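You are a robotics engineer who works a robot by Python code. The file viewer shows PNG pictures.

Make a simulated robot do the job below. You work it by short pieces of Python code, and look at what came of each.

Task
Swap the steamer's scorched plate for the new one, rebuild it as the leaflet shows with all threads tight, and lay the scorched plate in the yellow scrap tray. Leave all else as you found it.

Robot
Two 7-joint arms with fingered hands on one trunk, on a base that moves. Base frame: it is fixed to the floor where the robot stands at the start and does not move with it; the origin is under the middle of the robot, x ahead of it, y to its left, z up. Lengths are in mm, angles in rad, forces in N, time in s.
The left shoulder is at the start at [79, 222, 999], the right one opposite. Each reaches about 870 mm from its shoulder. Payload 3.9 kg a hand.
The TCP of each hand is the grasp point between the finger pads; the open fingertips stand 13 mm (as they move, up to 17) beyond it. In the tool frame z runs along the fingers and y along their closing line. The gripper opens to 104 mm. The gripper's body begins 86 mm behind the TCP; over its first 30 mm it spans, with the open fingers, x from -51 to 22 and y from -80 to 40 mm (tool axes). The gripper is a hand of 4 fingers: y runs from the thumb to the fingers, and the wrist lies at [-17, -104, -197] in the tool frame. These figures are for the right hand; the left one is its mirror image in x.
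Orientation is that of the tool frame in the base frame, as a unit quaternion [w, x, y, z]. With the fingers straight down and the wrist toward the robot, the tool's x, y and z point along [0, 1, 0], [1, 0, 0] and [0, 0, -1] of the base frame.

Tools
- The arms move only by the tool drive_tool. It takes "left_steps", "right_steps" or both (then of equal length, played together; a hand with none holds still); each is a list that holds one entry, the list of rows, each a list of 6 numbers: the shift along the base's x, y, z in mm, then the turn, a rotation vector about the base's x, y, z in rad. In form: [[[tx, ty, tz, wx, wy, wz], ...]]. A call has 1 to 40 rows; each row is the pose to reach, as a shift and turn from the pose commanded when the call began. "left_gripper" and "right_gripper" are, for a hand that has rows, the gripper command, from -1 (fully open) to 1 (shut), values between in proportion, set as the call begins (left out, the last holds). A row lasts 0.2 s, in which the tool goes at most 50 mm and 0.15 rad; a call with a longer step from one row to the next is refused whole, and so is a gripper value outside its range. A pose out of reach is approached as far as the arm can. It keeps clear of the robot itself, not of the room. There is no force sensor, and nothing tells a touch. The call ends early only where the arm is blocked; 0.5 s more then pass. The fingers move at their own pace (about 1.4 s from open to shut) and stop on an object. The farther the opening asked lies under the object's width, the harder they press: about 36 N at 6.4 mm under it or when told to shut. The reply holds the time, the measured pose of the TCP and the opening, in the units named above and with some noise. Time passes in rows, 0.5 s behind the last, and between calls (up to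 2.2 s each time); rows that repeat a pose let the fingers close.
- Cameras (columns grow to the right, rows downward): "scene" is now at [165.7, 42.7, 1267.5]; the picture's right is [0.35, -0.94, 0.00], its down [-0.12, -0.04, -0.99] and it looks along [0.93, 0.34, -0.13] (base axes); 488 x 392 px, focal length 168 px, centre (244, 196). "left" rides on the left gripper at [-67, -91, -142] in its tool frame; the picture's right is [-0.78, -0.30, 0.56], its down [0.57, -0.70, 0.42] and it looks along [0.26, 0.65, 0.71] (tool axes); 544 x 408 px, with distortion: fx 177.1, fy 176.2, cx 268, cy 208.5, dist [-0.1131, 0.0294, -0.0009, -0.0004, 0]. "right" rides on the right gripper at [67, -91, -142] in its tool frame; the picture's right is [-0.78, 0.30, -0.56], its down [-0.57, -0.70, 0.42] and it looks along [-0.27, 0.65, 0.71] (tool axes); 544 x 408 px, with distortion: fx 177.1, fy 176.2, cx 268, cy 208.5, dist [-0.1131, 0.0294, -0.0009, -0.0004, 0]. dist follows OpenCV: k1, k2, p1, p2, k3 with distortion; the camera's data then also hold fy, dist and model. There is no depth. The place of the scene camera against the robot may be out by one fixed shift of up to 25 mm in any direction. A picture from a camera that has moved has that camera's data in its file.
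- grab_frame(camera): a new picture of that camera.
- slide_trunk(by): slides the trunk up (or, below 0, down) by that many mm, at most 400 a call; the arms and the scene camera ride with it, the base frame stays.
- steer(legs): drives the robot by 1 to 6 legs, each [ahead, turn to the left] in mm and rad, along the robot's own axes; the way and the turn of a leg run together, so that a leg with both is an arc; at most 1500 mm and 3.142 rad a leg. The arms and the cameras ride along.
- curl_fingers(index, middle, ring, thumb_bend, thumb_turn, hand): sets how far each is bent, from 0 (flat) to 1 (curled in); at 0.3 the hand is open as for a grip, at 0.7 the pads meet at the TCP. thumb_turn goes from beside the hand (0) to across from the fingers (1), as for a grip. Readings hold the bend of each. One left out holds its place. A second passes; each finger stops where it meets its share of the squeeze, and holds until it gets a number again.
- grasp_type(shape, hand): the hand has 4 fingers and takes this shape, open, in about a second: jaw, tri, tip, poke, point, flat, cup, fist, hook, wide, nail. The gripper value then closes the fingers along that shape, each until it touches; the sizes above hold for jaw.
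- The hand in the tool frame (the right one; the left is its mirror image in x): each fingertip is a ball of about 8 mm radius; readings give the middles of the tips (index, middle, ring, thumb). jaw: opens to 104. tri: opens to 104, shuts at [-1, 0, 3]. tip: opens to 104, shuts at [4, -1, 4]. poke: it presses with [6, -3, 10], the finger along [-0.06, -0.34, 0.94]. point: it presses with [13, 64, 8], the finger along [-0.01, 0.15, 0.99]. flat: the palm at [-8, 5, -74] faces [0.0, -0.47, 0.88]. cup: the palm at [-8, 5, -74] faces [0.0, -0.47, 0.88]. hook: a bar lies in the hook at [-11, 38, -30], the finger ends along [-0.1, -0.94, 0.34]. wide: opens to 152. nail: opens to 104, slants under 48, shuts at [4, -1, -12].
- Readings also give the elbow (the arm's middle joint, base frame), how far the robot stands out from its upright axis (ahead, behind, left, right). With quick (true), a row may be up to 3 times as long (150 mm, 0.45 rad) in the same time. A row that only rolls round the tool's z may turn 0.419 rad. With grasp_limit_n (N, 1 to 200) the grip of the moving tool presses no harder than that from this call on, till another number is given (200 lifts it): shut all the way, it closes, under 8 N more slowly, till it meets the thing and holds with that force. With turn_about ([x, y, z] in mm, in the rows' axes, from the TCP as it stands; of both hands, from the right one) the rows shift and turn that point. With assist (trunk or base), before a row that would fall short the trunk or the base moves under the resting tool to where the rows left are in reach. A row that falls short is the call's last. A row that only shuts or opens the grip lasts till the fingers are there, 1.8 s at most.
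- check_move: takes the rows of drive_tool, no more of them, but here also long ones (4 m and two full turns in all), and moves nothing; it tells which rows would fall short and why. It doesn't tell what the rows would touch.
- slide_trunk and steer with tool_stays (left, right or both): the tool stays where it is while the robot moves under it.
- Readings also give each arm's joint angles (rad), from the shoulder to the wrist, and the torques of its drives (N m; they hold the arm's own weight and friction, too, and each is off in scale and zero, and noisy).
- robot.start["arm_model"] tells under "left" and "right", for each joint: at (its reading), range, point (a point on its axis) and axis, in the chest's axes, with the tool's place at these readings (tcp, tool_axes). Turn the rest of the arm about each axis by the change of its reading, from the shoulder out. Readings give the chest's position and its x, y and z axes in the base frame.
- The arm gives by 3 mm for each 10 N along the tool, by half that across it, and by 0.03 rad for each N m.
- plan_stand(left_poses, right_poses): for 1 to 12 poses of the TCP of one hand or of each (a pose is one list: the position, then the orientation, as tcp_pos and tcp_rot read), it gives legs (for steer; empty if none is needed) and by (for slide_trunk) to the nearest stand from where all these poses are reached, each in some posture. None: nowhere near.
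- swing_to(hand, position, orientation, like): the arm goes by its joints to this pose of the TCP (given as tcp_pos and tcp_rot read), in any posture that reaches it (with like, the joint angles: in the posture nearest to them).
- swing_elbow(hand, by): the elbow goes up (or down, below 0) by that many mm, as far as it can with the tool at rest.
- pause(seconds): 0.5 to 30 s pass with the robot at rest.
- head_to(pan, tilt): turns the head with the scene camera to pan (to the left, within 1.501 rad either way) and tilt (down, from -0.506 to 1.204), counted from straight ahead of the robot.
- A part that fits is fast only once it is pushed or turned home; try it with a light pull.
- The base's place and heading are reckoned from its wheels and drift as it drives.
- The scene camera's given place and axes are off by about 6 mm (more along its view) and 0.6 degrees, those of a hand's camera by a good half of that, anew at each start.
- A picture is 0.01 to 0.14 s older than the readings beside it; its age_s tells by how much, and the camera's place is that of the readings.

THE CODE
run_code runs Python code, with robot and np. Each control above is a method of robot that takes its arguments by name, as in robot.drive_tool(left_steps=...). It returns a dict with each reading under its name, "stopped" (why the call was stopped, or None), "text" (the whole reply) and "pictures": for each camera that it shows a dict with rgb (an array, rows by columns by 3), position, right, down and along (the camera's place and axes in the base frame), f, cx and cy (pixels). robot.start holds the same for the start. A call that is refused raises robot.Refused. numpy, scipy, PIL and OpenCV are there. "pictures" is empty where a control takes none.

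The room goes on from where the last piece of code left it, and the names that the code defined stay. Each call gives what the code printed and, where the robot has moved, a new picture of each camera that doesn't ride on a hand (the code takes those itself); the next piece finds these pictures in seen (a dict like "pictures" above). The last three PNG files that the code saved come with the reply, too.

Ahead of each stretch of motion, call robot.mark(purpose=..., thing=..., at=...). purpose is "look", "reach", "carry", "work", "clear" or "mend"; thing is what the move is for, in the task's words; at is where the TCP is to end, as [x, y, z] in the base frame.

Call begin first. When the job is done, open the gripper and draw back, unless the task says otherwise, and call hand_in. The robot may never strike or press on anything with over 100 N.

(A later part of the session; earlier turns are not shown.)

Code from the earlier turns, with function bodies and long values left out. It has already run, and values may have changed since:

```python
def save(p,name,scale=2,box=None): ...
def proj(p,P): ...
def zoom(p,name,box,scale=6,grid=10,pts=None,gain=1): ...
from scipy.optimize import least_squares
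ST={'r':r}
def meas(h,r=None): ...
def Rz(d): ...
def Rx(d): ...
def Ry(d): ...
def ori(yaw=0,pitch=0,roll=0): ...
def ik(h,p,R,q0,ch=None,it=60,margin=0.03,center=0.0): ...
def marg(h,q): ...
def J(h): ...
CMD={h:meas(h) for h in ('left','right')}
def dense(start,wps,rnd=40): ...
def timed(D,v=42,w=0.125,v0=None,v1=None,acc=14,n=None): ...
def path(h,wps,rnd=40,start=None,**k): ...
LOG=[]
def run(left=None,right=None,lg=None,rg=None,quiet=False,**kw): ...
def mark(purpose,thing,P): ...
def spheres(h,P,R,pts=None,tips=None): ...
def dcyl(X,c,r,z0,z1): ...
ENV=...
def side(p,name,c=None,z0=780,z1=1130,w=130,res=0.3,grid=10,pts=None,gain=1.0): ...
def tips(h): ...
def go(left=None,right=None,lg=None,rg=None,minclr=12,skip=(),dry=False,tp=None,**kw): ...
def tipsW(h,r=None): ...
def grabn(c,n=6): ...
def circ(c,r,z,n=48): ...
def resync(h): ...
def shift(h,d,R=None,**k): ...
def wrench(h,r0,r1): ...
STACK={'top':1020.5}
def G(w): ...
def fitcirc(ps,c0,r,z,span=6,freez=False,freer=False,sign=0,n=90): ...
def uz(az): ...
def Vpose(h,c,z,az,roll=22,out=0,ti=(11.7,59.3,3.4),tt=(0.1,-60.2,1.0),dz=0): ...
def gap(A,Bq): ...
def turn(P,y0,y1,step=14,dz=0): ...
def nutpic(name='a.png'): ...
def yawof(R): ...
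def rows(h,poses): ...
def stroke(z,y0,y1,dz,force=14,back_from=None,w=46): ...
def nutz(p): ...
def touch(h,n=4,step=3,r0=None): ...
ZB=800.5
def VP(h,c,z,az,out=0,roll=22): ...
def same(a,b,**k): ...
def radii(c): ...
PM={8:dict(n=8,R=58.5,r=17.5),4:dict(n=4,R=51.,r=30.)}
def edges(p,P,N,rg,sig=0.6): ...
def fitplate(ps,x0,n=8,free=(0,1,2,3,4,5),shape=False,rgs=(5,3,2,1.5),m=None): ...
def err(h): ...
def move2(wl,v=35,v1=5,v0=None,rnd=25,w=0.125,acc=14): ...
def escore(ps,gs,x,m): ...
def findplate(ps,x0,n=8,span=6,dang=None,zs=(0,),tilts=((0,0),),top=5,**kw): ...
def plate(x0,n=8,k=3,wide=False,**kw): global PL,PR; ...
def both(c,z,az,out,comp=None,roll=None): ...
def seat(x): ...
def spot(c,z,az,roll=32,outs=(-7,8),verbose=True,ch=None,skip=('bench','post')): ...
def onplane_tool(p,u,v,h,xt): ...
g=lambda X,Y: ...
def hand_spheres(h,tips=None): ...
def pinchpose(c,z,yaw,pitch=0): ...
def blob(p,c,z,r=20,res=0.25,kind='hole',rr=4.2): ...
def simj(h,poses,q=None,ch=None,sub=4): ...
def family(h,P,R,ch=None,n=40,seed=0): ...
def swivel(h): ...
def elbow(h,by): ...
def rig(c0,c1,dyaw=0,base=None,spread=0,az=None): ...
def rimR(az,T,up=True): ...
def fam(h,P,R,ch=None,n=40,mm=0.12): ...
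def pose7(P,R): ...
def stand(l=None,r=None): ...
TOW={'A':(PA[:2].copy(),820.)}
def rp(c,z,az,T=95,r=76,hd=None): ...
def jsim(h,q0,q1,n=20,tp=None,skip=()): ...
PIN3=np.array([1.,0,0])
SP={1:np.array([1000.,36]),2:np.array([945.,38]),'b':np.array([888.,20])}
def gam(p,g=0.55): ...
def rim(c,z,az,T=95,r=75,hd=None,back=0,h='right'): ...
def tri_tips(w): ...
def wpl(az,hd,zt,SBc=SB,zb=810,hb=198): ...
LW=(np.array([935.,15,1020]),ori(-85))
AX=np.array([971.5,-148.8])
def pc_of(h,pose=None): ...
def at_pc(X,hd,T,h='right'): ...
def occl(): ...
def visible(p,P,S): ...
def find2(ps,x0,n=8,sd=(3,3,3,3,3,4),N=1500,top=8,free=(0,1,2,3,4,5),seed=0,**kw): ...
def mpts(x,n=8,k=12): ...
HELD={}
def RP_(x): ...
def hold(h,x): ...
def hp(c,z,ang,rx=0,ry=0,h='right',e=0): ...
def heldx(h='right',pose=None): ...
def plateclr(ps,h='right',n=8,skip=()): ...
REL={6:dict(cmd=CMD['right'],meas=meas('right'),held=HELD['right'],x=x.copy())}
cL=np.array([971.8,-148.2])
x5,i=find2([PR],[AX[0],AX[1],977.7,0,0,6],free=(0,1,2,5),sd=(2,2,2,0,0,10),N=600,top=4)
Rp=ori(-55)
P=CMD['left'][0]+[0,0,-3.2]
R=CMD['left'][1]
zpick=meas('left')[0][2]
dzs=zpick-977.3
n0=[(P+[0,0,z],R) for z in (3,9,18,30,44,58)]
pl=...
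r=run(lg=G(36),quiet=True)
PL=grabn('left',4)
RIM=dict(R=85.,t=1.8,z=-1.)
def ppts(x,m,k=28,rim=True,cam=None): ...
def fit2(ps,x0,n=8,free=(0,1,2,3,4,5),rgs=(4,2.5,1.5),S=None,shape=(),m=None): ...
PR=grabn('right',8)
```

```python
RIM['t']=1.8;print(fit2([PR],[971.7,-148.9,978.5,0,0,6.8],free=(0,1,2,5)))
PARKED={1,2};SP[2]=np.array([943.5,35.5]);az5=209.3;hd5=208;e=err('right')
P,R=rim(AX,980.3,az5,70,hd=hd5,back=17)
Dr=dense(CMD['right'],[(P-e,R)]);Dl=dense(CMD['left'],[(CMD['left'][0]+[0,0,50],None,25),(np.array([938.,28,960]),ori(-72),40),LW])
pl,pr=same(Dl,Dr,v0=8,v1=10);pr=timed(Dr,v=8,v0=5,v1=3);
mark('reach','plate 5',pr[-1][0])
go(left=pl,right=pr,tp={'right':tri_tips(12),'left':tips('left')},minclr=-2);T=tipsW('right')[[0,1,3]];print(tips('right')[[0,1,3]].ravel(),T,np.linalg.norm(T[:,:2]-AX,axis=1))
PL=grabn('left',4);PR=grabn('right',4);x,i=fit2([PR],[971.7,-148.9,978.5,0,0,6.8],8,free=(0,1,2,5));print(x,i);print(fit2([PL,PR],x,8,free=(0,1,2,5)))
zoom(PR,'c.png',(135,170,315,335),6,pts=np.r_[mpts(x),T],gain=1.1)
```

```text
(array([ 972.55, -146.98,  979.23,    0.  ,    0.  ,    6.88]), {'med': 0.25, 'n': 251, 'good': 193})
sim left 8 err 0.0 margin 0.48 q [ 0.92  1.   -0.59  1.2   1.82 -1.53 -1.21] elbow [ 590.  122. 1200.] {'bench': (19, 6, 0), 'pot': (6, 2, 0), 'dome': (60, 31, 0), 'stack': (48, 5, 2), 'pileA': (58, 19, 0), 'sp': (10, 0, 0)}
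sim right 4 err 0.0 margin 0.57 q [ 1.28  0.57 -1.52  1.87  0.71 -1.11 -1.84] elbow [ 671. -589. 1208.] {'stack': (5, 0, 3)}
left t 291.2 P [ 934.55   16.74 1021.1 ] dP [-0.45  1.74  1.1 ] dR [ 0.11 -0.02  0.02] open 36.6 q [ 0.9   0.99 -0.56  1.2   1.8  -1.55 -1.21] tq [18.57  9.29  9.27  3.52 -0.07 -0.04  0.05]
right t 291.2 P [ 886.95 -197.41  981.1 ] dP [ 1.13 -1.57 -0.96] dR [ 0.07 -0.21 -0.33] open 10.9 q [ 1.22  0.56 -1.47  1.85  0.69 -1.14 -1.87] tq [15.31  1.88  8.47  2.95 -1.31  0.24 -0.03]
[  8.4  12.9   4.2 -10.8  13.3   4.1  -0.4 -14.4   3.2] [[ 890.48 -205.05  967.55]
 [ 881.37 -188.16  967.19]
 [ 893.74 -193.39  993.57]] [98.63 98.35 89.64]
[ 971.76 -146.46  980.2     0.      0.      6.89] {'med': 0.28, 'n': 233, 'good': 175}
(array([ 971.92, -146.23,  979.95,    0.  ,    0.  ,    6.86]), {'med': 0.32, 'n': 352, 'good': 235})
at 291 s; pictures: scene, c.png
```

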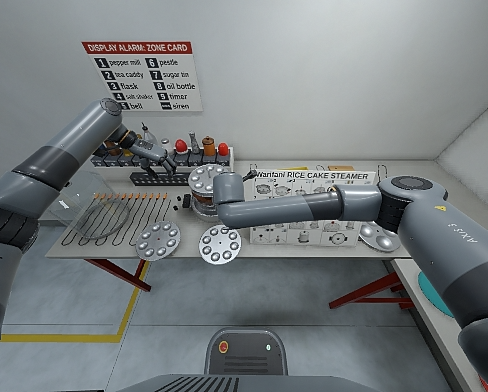

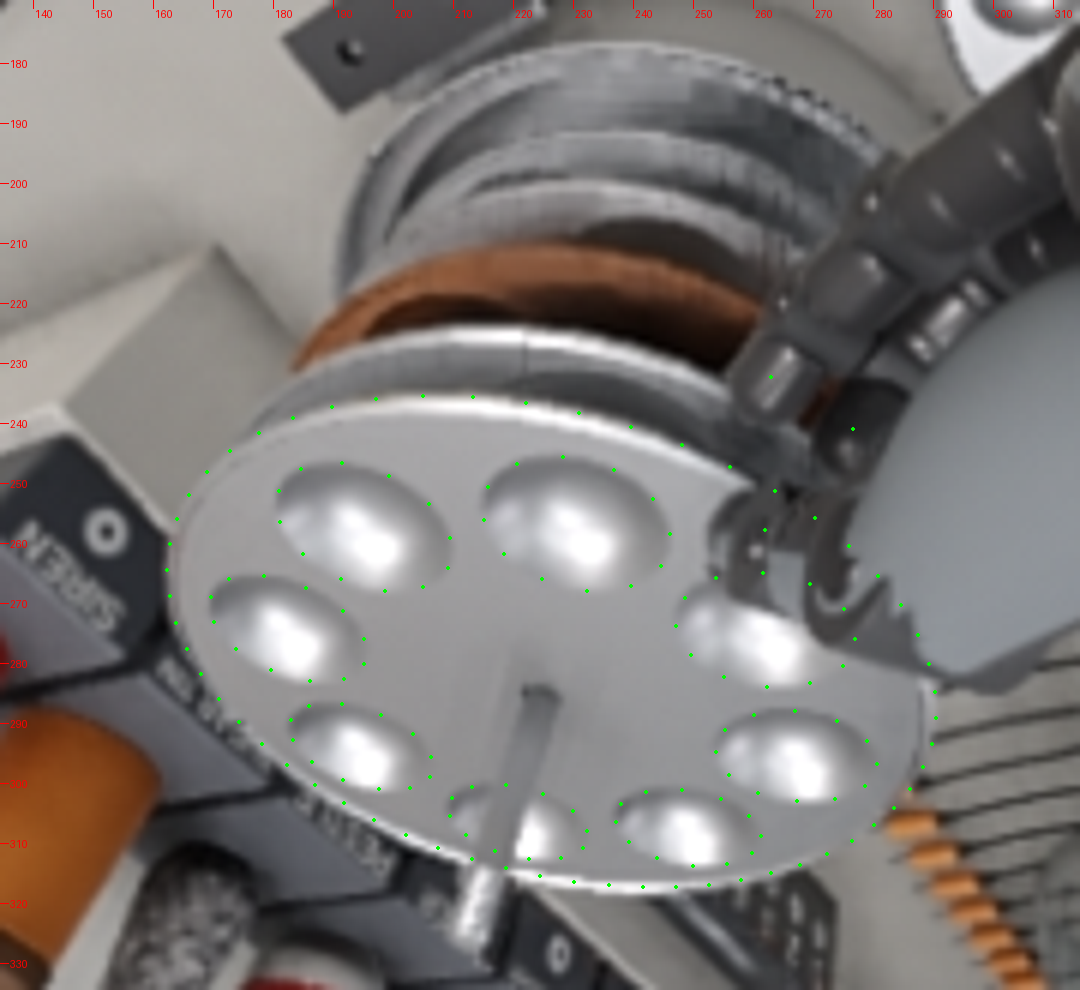

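```python
P,R=CMD['right'];r0=ST['r'];c5=np.array([971.8,-146.4])
pr=path('right',[(P-21*uz(hd5+2)+[0,0,0.5],R)],v=7,v0=4,v1=3)
r=run(right=pr,quiet=True);T=tipsW('right')[[0,1,3]];print(wrench('right',r0,r)[0],T,np.linalg.norm(T[:,:2]-c5,axis=1))
assert np.linalg.norm(T[:2,:2]-c5,axis=1).max()<82
r=run(rg=1,grasp_limit_n=6,quiet=True);print(tips('right')[[0,1,3]].ravel())
X=pc_of('right');mark('carry','plate 5',X+[0,0,70])
r=run(right=path('right',[at_pc(X+[0,0,7],hd5,88)],w=0.09,v=10,v0=4,v1=4),quiet=True);print(tips('right')[[0,1,3]].ravel())
r=run(right=path('right',[at_pc(X+[0,0,22],hd5,90)],v=5,v0=2,v1=4),rg=1,grasp_limit_n=36);print(tips('right')[[0,1,3]].ravel())
PL=grabn('left',4);PR=grabn('right',4);PS=grabn('scene',3)
x,i=find2([PL,PR],[971.8,-147,1002,0,0,7],sd=(2,2,4,4,4,3),N=1000,top=5);print(x,i)
zoom(PR,'c.png',(160,170,330,330),6,pts=mpts(x),gain=1.1)
```

```text
[-0.4 -0.7  1.1] [[ 909.73 -194.72  968.83]
 [ 900.41 -177.81  967.5 ]
 [ 913.   -183.08  994.86]] [78.66 78.   69.3 ]
[  6.3   5.9   4.5 -10.8   5.3   4.9   0.2 -10.1   3.9]
[  6.5   5.2   3.2 -10.5   5.4   4.    0.2 -10.1   3.9]
right t 296.2 P [ 907.77 -186.06 1003.2 ] dP [ 3.81 -0.7  -0.07] dR [-0.12  0.34 -0.43] open 0.0 q [ 1.1   0.55 -1.51  1.81  0.17 -1.01 -1.67] tq [15.64  0.91  9.38  4.02 -1.92  0.39 -0.09]
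[  7.3   6.4   4.7 -10.5   5.4   4.   -0.1  -5.5   2.4]
[ 971.93 -147.77 1011.79    6.25   -2.39    5.14] {'med': 0.38, 'n': 302, 'good': 190, 'spread': np.float64(0.2)}
at 296 s; pictures: scene, c.png
```

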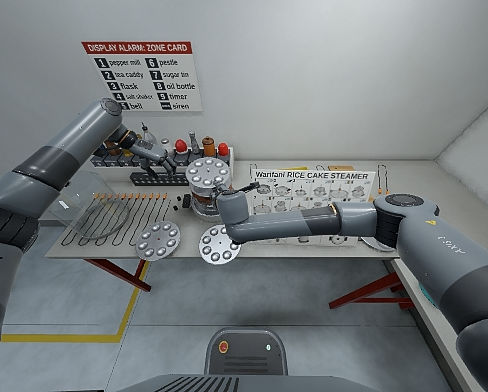

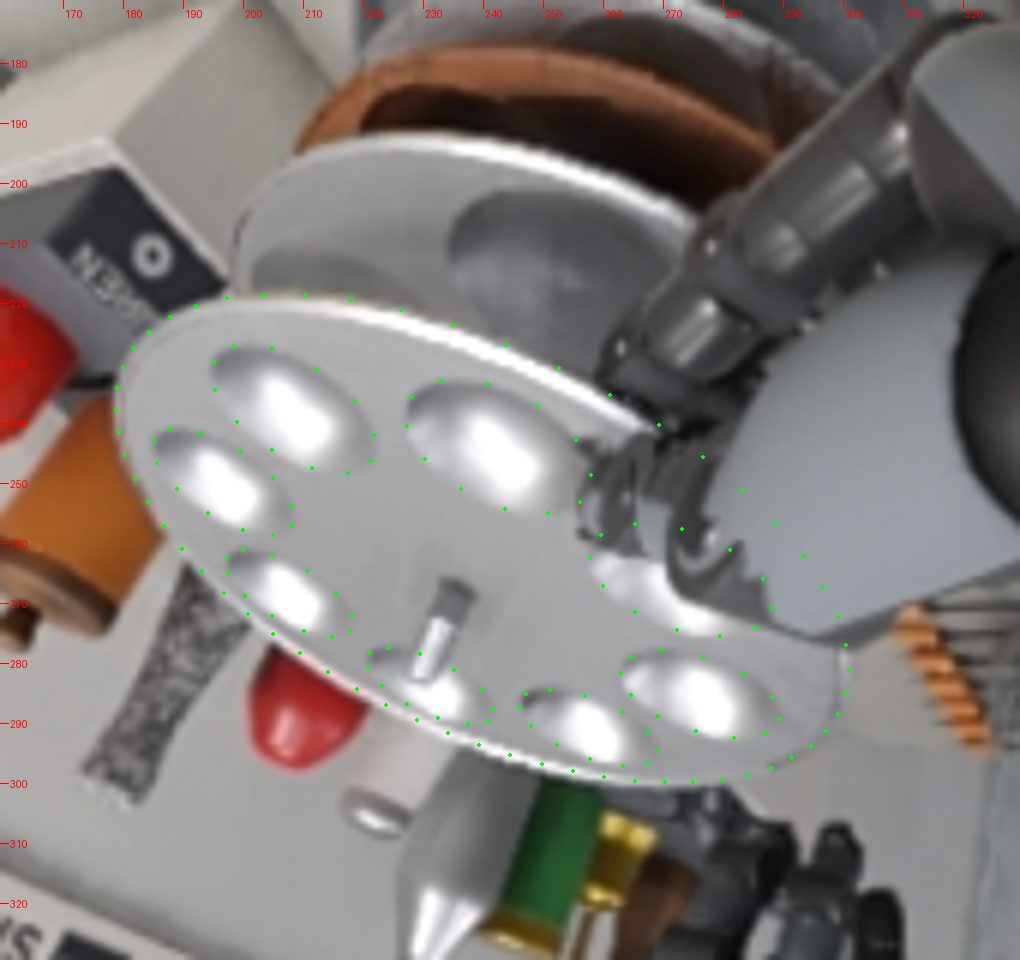

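```python
hold('right',x);e=err('right')*[0.6,1,1];STACK['top']=957
c5B=np.array([768.5,-192])+25*uz(190)[:2]
wp=[hp(x,1022,5,e=e)+(3,),hp(x,1056,5,e=e)+(10,),hp((880,-160),1052,-1)+(40,),hp((778,-182),985,-9)+(40,),hp(c5B,840,-12.7,e=np.array([3.3,-1,-1.5]))]
pr=path('right',wp,v=32,v0=4,v1=7,acc=7,w=0.08)
plateclr(pr)
go(right=pr,minclr=3)
print(tips('right')[[0,1,3]].ravel())
PL=grabn('left',3);PR=grabn('right',4);PS=grabn('scene',4);xh=heldx();x,i=find2([PR,PL],xh,N=400,top=4,sd=(2,2,2,2,2,2));print(xh,x,i,tipsW('right'))
x6B=REL[6]['x'].copy();x6B[2:5]=(810.3,0,0)
zoom(PR,'c.png',(160,150,330,320),6,pts=np.r_[circ(x6B[:2],86.8,809.3,72)],gain=1.1);zoom(PS,'a.png',(185,215,255,285),12,pts=circ(x6B[:2],86.8,809.3,72))
```

```text
plate {'bench': (31, 16), 'leaflet': (41, 16), 'pot': (41, 15), 'stack': (28, 10), 'post': (-1, 2), 'pileB': (20, 16)}
sim right 17 err 0.0 margin 0.27 q [ 0.61  0.26 -1.83  1.78 -0.31 -1.61 -1.33] elbow [ 547. -554. 1020.] {'bench': (43, 0, 16), 'stack': (24, 14, 0), 'post': (60, 0, 0), 'pileB': (17, 6, 16)}
right t 299.9 P [ 669.96 -214.52  840.2 ] dP [ 2.53 -1.74  0.4 ] dR [0.02 0.14 0.31] open 0.0 q [ 0.88  0.21 -2.    1.82 -0.07 -1.64 -1.1 ] tq [ 9.28 -1.99  5.88  6.4  -1.49 -0.48 -0.08]
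[  7.3   6.4   4.7 -10.5   5.4   4.   -0.1  -5.5   2.4]
[ 743.01 -196.68  841.72    0.01    0.14  -12.39] [ 743.19 -194.51  841.97    0.04   -0.53  -11.03] {'med': 0.37, 'n': 401, 'good': 239, 'spread': np.float64(0.1)} [[ 675.36 -221.45  833.95]
 [ 671.56 -204.02  833.66]
 [ 602.24 -195.12  847.97]
 [ 672.74 -213.5   845.42]]
at 300 s; pictures: scene, c.png, a.png
```

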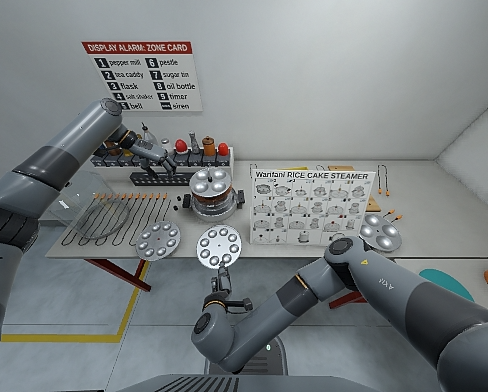

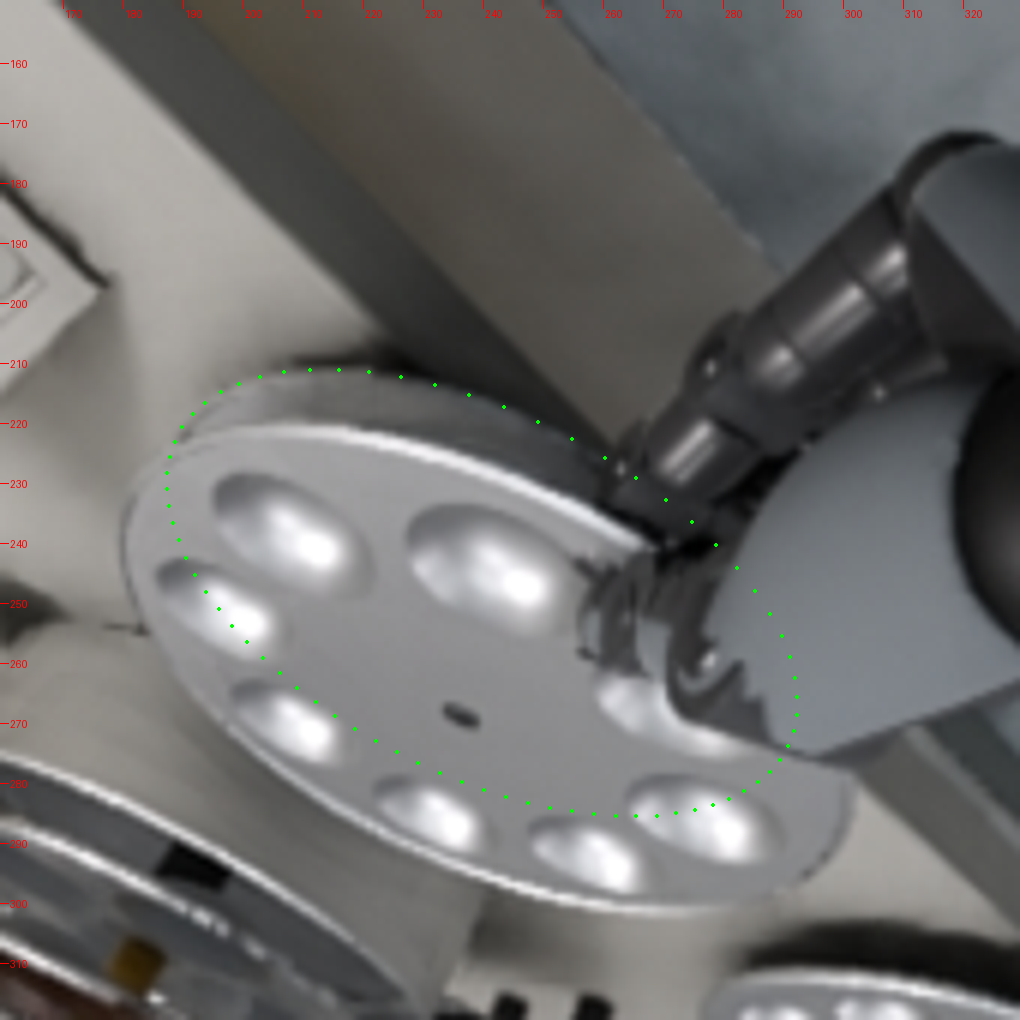

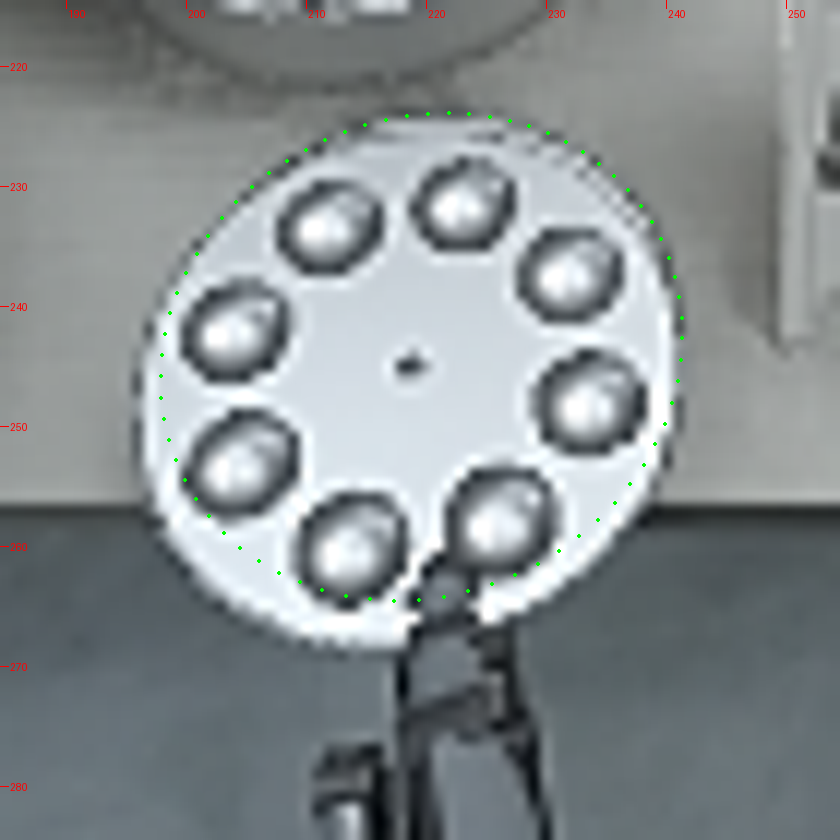

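```python
r0=ST['r'];r=run(right=shift('right',(-0.5,-1,-21.3),v=7,v0=5,v1=2,acc=3));print(wrench('right',r0,r)[0],heldx(),tips('right')[[0,1,3]].ravel())
mark('clear','plate 5',CMD['right'][0]+30*uz(190))
r=run(rg=G(14));print(tips('right')[[0,1,3]].ravel())
PL=grabn('left',3);PR=grabn('right',4);PS=grabn('scene',4);xh=heldx();x,i=find2([PL,PR],xh,N=400,top=4,sd=(2,2,2,2,2,2));print(xh,x,i)
zoom(PR,'c.png',(160,170,330,320),6,pts=mpts(x),gain=1.1)
x4,i=find2([PL,PS],[AX[0],AX[1],956,0,0,51],n=4,free=(0,1,2,5),sd=(2,2,2,0,0,8),N=500,top=4,shape=('R','r'));print(x4,i)
zoom(PL,'b.png',(190,120,310,240),8,pts=mpts(x4,4),gain=1.1)
```

```text
right t 301.3 P [ 670.6 -213.6  819.6] dP [3.67 0.18 1.1 ] dR [-0.05  0.18 -0.23] open 0.0 q [ 0.85  0.19 -2.02  1.74 -0.08 -1.6  -1.07] tq [ 8.03 -2.39  5.16  5.47 -1.08 -0.53  0.03]
[-1.2 -1.2 -1.2] [ 743.82 -196.46  821.05   -0.05    0.18  -12.93] [  7.3   6.4   4.7 -10.5   5.4   4.   -0.1  -5.5   2.4]
right t 302.7 P [ 670.79 -213.68  819.4 ] dP [3.85 0.1  0.9 ] dR [ 0.04  0.05 -0.23] open 15.0 q [ 0.85  0.19 -2.02  1.74 -0.08 -1.6  -1.07] tq [ 8.5  -2.73  5.2   6.18 -1.23 -0.43 -0.02]
[  8.1  15.4   3.7 -11.8  14.    4.1   0.1 -16.6   3.1]
[ 744.   -196.54  821.04    0.04    0.05  -12.93] [ 743.56 -195.3   819.83   -0.29   -0.39  -11.75] {'med': 0.38, 'n': 398, 'good': 246, 'spread': np.float64(0.1)}
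[ 971.7  -147.66  957.87    0.      0.     48.99] {'med': 0.24, 'n': 356, 'good': 253, 'R': 50.26, 'r': 29.53, 'spread': np.float64(0.1)}
at 303 s; pictures: scene, c.png, b.png
```

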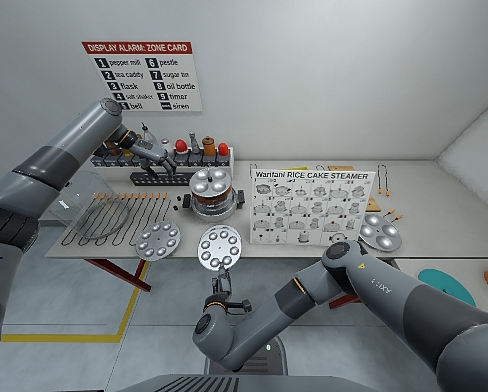

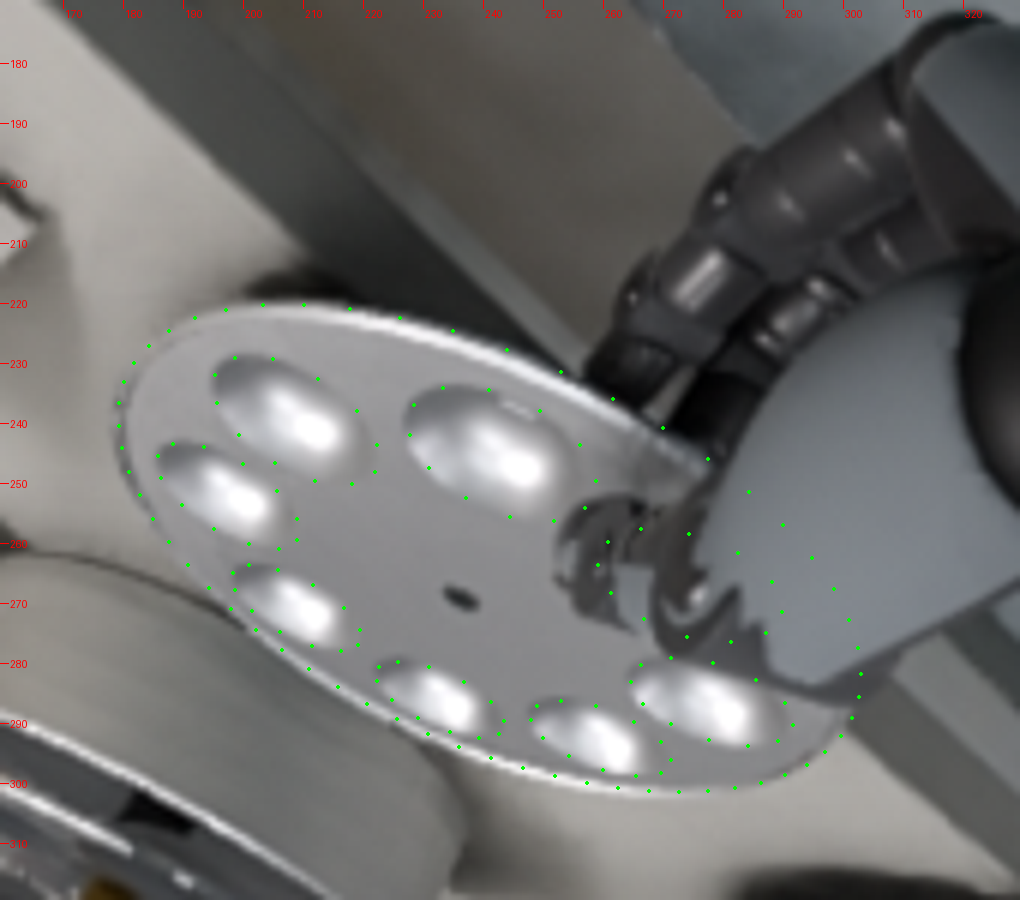

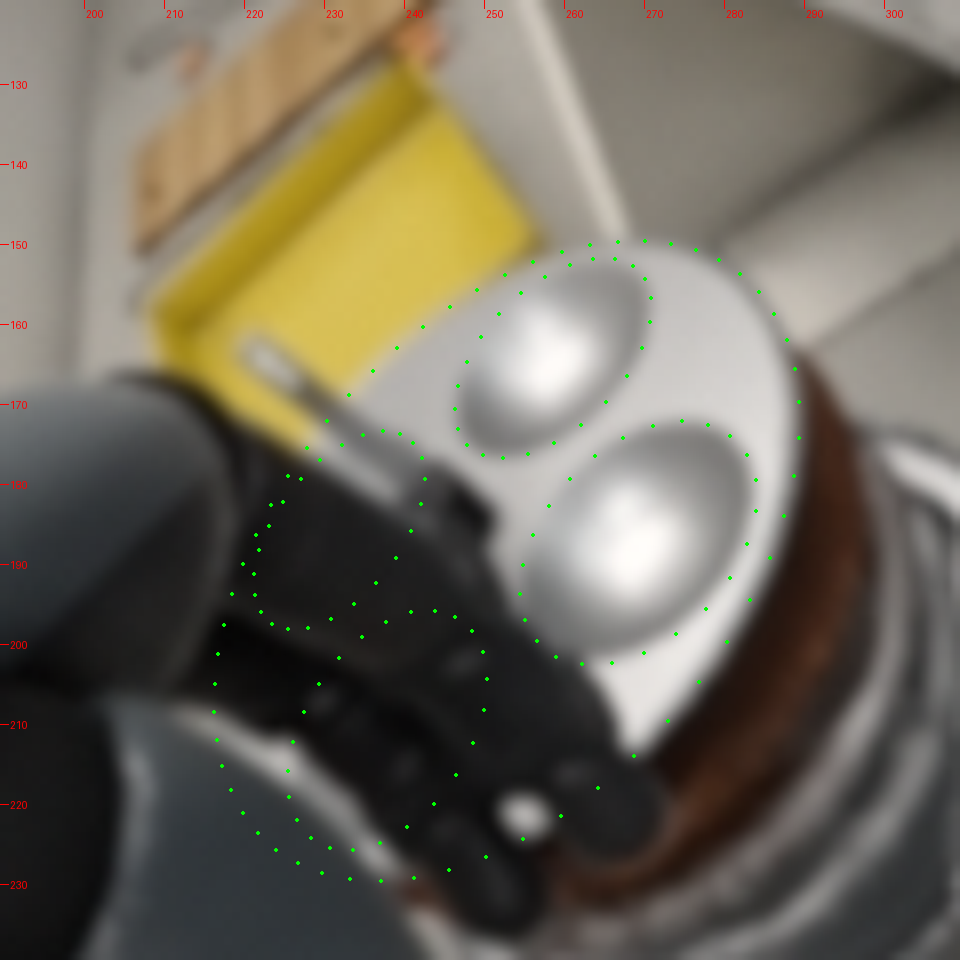

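```python
REL[5]=dict(cmd=CMD['right'],meas=meas('right'),held=HELD['right'],x=x.copy());x5B=x.copy()
PM[4].update(R=50.3,r=29.6)
ENV['pileB']=lambda X:np.minimum(dcyl(X,np.array([768,-193.5]),87,ZB,811),dcyl(X,TOW['B'][0],87,810,TOW['B'][1]));TOW['B']=(x5B[:2].copy(),821.)
cL=np.array([972.2,-148.3]);P,R=CMD['right']
pr=path('right',[(P+42*uz(190),R)],v=12,v0=6)
pl=path('left',[(np.r_[cL+[-4,50],1062],ori(-88),30),(np.r_[cL,1056]-ori(-90)@PIN3,ori(-90),15),(np.r_[cL,973]-ori(-90)@PIN3,ori(-90))],v=36,v0=10,v1=5)
mark('reach','black spacer',pl[-1][0])
go(left=pl,right=pr,lg=G(36),tp={'left':tri_tips(36),'right':tri_tips(14)},minclr=-8,grasp_limit_n=10)
PL=grabn('left',4)
print(find2([PL],[972,-148,956,0,0,49],n=4,free=(0,1,2,5),sd=(2,2,2,0,0,2),N=200,top=3))
print(tipsW('left')[[0,1,3]])
zoom(gam(PL,.7),'b.png',(230,200,320,290),9,pts=np.r_[circ(cL,8.5,975.5,20),circ(cL,8.5,955.5,20),circ(cL,3.85,1031,10)])
```

```text
sim left 9 err 0.0 margin 0.48 q [ 1.08  0.69 -0.8   1.07  1.74 -1.37 -1.14] elbow [ 646.   40. 1186.] {'stack': (4, 0, 8), 'post': (10, 0, 7)}
sim right 4 err 0.0 margin 0.39 q [ 0.38  0.27 -1.79  1.73 -0.53 -1.57 -1.41] elbow [ 483. -566.  989.] {'bench': (43, 0, 0), 'pileB': (-2, 0, 0)}
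left t 305.0 P [ 972.18 -146.62  973.8 ] dP [0.98 1.68 0.8 ] dR [0.16 0.2  0.32] open 36.6 q [ 1.04  0.65 -0.71  1.06  1.66 -1.42 -1.14] tq [20.09  7.02  8.74  5.47 -0.12  0.11  0.1 ]
right t 305.0 P [ 629.98 -220.38  817.8 ] dP [ 4.4   0.69 -0.7 ] dR [-0.05  0.19 -0.09] open 14.9 q [ 0.8   0.17 -2.08  1.78 -0.13 -1.69 -1.04] tq [ 7.36 -3.13  4.57  6.46 -1.26 -0.47 -0.01]
(array([ 970.79, -148.03,  958.2 ,    0.  ,    0.  ,   49.36]), {'med': 0.32, 'n': 148, 'good': 113, 'spread': np.float64(0.1)})
[[ 963.61 -172.76  969.46]
 [ 983.61 -172.45  970.09]
 [ 971.82 -120.31  970.57]]
at 305 s; pictures: scene, b.png
```

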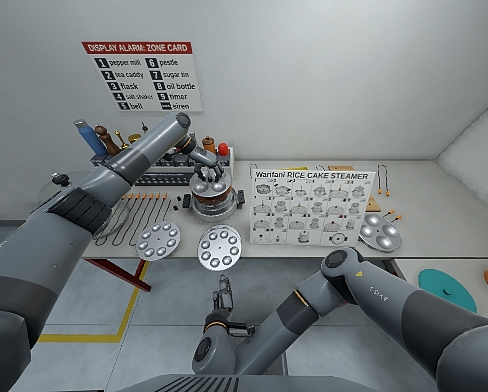

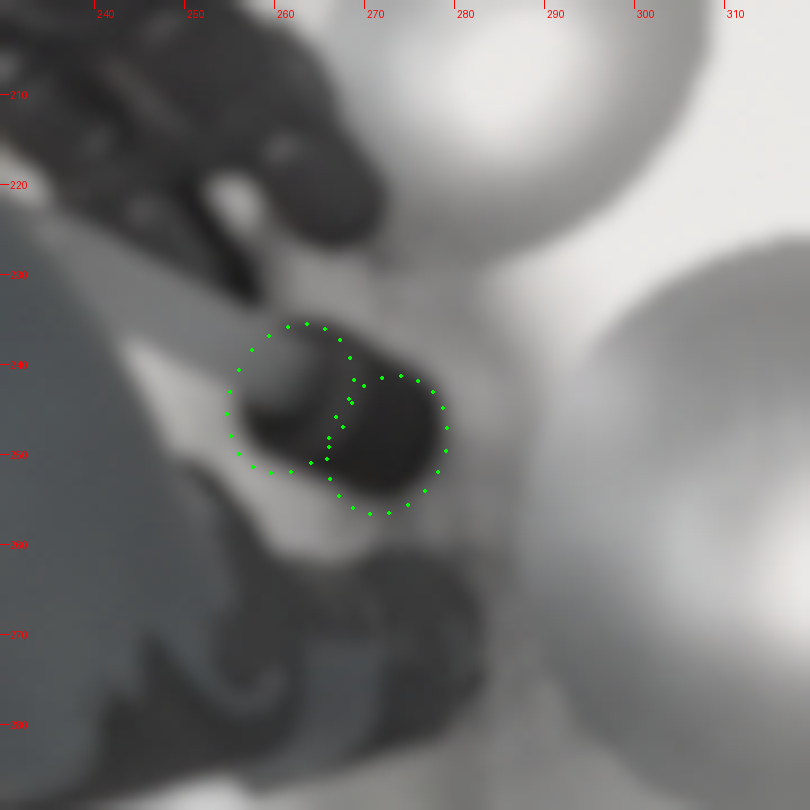

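```python
P,R=CMD['left'];P=P+[-0.7,-2.3,-0.5]
r=run(left=[(P,R)]*5,lg=1,grasp_limit_n=10);print(tips('left')[[0,1,3]].ravel())
zpick=meas('left')[0][2];dzs=zpick-956.3;print(dzs)
assert r['left_opening']<12 and dzs<19.5
Rp=ori(-85);c=x5B[:2];n0=[(P+[0,0,z],R) for z in (3,9,18,30,45,62,78)]
pl=n0+path('left',[(P+[0,0,100],R,12),(np.r_[800,-180,1040],Rp,70),(np.r_[c,860]-Rp@PIN3,Rp,5),(np.r_[c,819+dzs+6]-Rp@PIN3,Rp)],start=n0[-1],v0=15,v1=5,acc=10)
mark('carry','black spacer',pl[-1][0])
print(min(gap(spheres('left',*a,tips=tips('left')),spheres('right',*CMD['right'],tips=tips('right'))) for a in pl))
go(left=pl,minclr=0,skip=('post',));print(tips('left')[[0,1,3]].ravel())
PL=grabn('left',4);PR=grabn('right',4);x,i=find2([PL,PR],x5B,N=200,top=3,sd=(2,2,2,1,1,1));print(x,i);print(fit2([PL],x,free=(0,1,5)))
Pm=meas('left')[0];cs=Pm+Rp@PIN3
zoom(gam(PL,.6),'b.png',(230,200,310,280),9,pts=np.r_[circ(cs,8.5,Pm[2]-dzs+20,20),circ(cs,8.5,Pm[2]-dzs,20)])
side(gam(PR,.7),'c.png',c=x[:2],z0=800,z1=880,w=45,res=0.1)
```

```text
left t 306.5 P [ 971.49 -148.84  973.6 ] dP [0.99 1.76 1.1 ] dR [ 0.14  0.09 -0.15] open 8.9 q [ 1.04  0.65 -0.71  1.06  1.66 -1.42 -1.14] tq [20.45  6.72  8.29  4.89 -0.21  0.02  0.07]
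[  7.4  12.1   4.7 -10.6   9.1   3.5  -0.  -17.6   2.8]
17.299999999999955
91.0
sim left 19 err 0.0 margin 0.37 q [ 0.48  1.04 -0.96  2.06  1.33 -0.87 -0.62] elbow [ 507.  150. 1126.] {'bench': (29, 0, 18), 'stack': (6, 0, 0), 'pileB': (9, 0, 18)}
left t 310.8 P [ 744.12 -196.27  842.4 ] dP [ 1.56 -0.88  0.1 ] dR [0.13 0.09 0.02] open 7.8 q [ 0.39  0.97 -0.84  2.05  1.29 -0.96 -0.65] tq [10.83  5.45  9.21  6.06 -0.43  0.34  0.01]
[  8.1  11.6   4.4 -10.6   9.1   3.5  -0.2 -14.8   3.3]
[ 744.97 -194.76  820.2    -0.52    0.59  -11.69] {'med': 0.39, 'n': 365, 'good': 220, 'spread': np.float64(0.1)}
(array([ 744.75, -194.76,  820.2 ,   -0.52,    0.59,  -11.83]), {'med': 0.29, 'n': 168, 'good': 121})
at 311 s; pictures: scene, b.png, c.png
```

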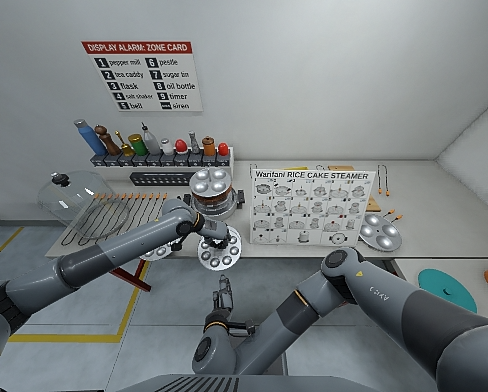

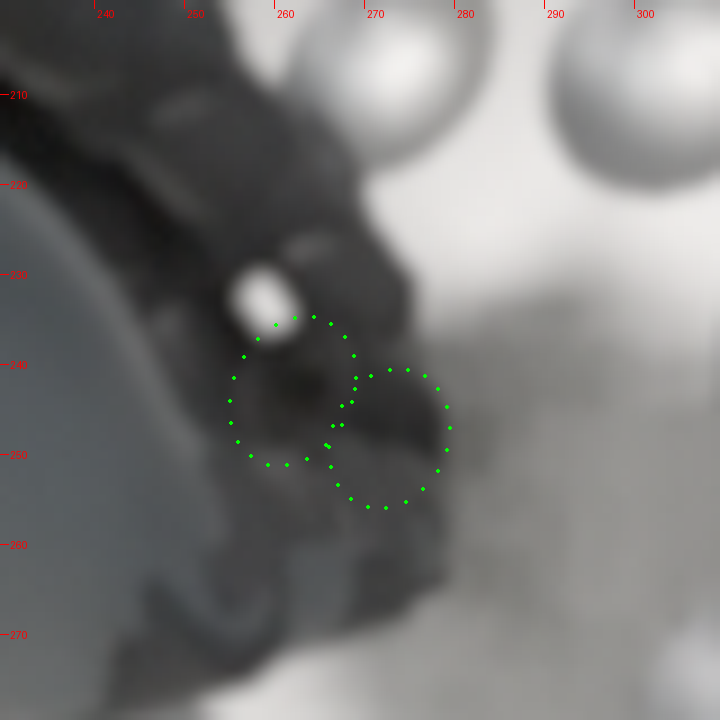

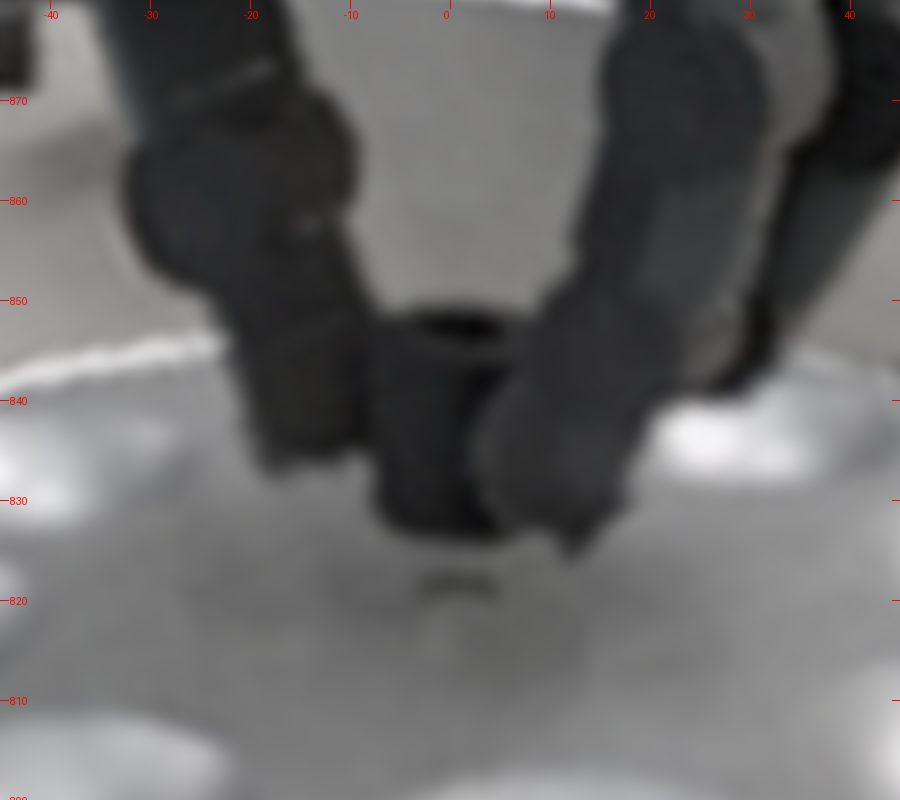

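```python
r0=ST['r'];r=run(left=shift('left',(0,0,-6.6),v=3));print(wrench('left',r0,r)[0])
mark('clear','black spacer',LW[0]);r=run(lg=G(36),quiet=True)
PL=grabn('left',4);PR=grabn('right',4)
zoom(gam(PL,.6),'b.png',(230,200,310,280),9,pts=np.r_[circ(x,8.5,840,20),circ(x,8.5,820,20)]) if False else None
zoom(gam(PL,.6),'b.png',(230,200,310,280),9,pts=np.r_[circ(x[:2],8.5,839.5,20),circ(x[:2],8.5,819.5,20)])
side(gam(PR,.7),'c.png',c=x[:2],z0=800,z1=880,w=45,res=0.1)
```

```text
left t 311.8 P [ 743.83 -195.7   835.8 ] dP [ 1.27 -0.31  0.1 ] dR [0.   0.   0.02] open 7.8 q [ 0.38  0.96 -0.84  2.04  1.29 -0.95 -0.66] tq [10.62  5.45  9.01  6.37 -0.54  0.28  0.06]
[-0.4  0.1  0.2]
at 313 s; pictures: scene, b.png, c.png
```

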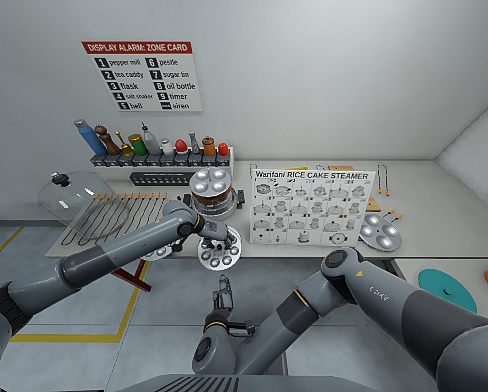

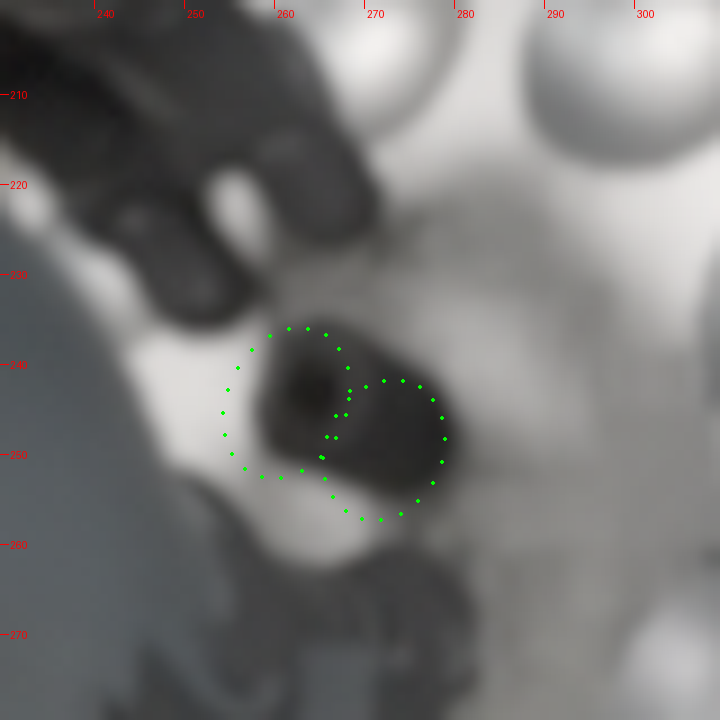

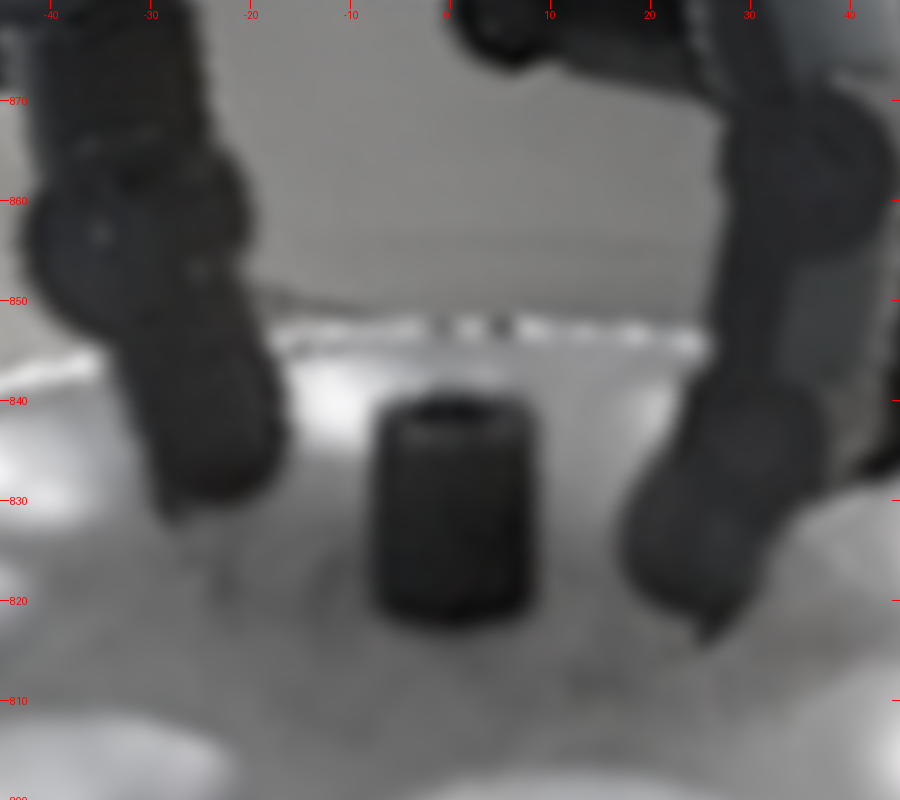

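```python
SP3=np.array([743.5,-196]);STACK['top']=957
for yaw in (10,-10,-30,-50):
  for roll in (-30,30):
    R=ori(yaw,0,roll);P=np.r_[cL,942]-R@np.array([1,0,3.7]);q,e,pts=ik('left',P,R,J('left'),center=.1)
    S=spheres('left',P,R,pts,tri_tips(30));d=dcyl(S[:,:3],AX,4,955,1033)-S[:,3]
    Pw=np.r_[935,5,1010.];cam=Pw+R@np.array([-67,-91,-142.]);al=R@np.array([.26,.65,.71])
    an=[round(float(np.degrees(np.arccos(al@(t-cam)/np.linalg.norm(t-cam))))) for t in (np.r_[AX,960],np.r_[SP3,840])]
    print(yaw,roll,round(e),q.round(2),round(marg('left',q),2),pts[5].round(),'post',d.min().round(),d.argmin(),cam.round(),an)
```

```text
10 -30 0 [ 0.46  0.68 -0.53  1.7   0.63 -0.94  1.04] 0.81 [ 850.  -54. 1108.] post 11.0 19 [ 843.    2. 1166.] [33, 63]
10 30 0 [ 0.83  0.36 -0.88  1.32  0.05 -1.64  0.83] 0.37 [ 884. -252. 1123.] post -5.0 12 [ 868. -138. 1099.] [48, 86]
-10 -30 0 [ 0.63  0.83 -0.64  1.57  1.18 -0.84  0.54] 0.94 [ 889.  -18. 1108.] post 11.0 19 [ 848.   34. 1166.] [25, 55]
-10 30 0 [ 0.73  0.51 -0.88  1.53  0.09 -1.43  0.6 ] 0.57 [ 854. -215. 1123.] post -5.0 12 [ 823. -106. 1099.] [41, 85]
-30 -30 0 [ 0.79  0.76 -0.64  1.29  1.59 -1.02 -0.05] 0.98 [ 939.    3. 1108.] post 11.0 19 [ 863.   62. 1166.] [17, 47]
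-30 30 0 [ 0.66  0.64 -0.85  1.68  0.21 -1.19  0.33] 0.81 [ 839. -171. 1123.] post -5.0 12 [ 792.  -61. 1099.] [33, 78]
-50 -30 0 [ 1.01  0.6  -0.66  0.82  1.76 -1.32 -0.55] 0.68 [ 992.    5. 1108.] post 11.0 19 [ 886.   83. 1166.] [11, 37]
-50 30 0 [ 0.63  0.77 -0.82  1.75  0.47 -0.95 -0.02] 0.76 [ 839. -124. 1123.] post -5.0 12 [ 778.   -8. 1099.] [24, 68]
at 313 s; pictures: none, as the robot has not moved
```

```python
ENV['sp3']=lambda X:dcyl(X,SP3,9,820,840)
RB_=ori(-30,0,-30);LW2=(np.array([935.,8,1010]),RB_)
pl=path('left',[(CMD['left'][0]+[0,0,55],None,25),(np.array([810.,-60,960]),ori(-60,0,-10),60),LW2],v0=8,v1=10)
P,R=CMD['right'];az4=188;hd4=192
pr=[CMD['right']]*5+path('right',[(P+[5,0,70],R,50),rim(AX,962,az4,86,r=73,hd=hd4,back=95)+(40,),rim(AX,961,az4,86,r=73,hd=hd4,back=30)],v=36,v1=6)
N=max(len(pl),len(pr));pl=pl+[pl[-1]]*(N-len(pl));pr=pr+[pr[-1]]*(N-len(pr))
print([float(gap(spheres('left',*a,tips=tri_tips(36)),spheres('right',*b,tips=tri_tips(14)))) for a,b in zip(pl,pr)])
mark('reach','plate 4',pr[-1][0])
go(left=pl,right=pr,tp={'left':tri_tips(36),'right':tri_tips(14)},minclr=3)
PL=grabn('left',4);PR=grabn('right',4);x4,i=find2([PR,PL],[AX[0],AX[1],957,0,0,49],n=4,free=(0,1,2,5),sd=(2,2,2,0,0,3),N=300,top=3);print(x4,i,fit2([PR],x4,4,free=(0,1,2,5)))
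T=tipsW('right')[[0,1,3]];print(T,np.linalg.norm(T[:,:2]-x4[:2],axis=1))
zoom(PR,'c.png',(135,170,315,335),6,pts=np.r_[mpts(x4,4),T],gain=1.1);save(PL,'b.png',2)
```

```text
[92.0, 100.0, 127.0, 161.0, 198.0, 227.0, 250.0, 258.0, 261.0, 262.0, 254.0, 238.0, 212.0, 186.0, 169.0, 161.0]
sim left 16 err 0.0 margin 0.38 q [ 0.66  0.99 -0.35  1.31  1.75 -1.29 -0.22] elbow [ 549.  137. 1157.] {'bench': (38, 0, 0), 'stack': (44, 14, 5), 'pileB': (18, 0, 0), 'sp3': (11, 0, 0)}
sim right 16 err 0.0 margin 0.33 q [ 0.67  0.14 -1.23  1.61 -0.15 -1.35 -1.86] elbow [ 570. -517. 1035.] {'stack': (10, 0, 15), 'pileB': (22, 6, 5), 'sp3': (63, 6, 9)}
left t 317.7 P [ 934.84    9.68 1009.1 ] dP [-0.16  1.68 -0.9 ] dR [-0.01  0.08 -0.03] open 35.9 q [ 0.7   1.06 -0.46  1.31  1.84 -1.23 -0.24] tq [16.59 10.45 10.12  4.24  0.    0.22  0.04]
right t 317.7 P [ 868.34 -167.21  959.1 ] dP [ 1.91 -0.26 -1.66] dR [ 0.04  0.44 -0.13] open 14.9 q [ 1.13  0.31 -1.6   1.69  0.21 -1.32 -1.41] tq [13.86 -0.09  7.74  3.92 -1.37 -0.15  0.02]
[ 970.89 -148.17  960.76    0.      0.     49.56] {'med': 0.42, 'n': 421, 'good': 245, 'spread': np.float64(0.0)} (array([ 972.53, -148.92,  961.08,    0.  ,    0.  ,   49.36]), {'med': 0.26, 'n': 200, 'good': 154})
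[[ 872.45 -174.59  943.44]
 [ 868.86 -155.01  944.85]
 [ 872.65 -166.44  975.41]] [101.92 102.27  99.93]
at 318 s; pictures: scene, c.png, b.png
```

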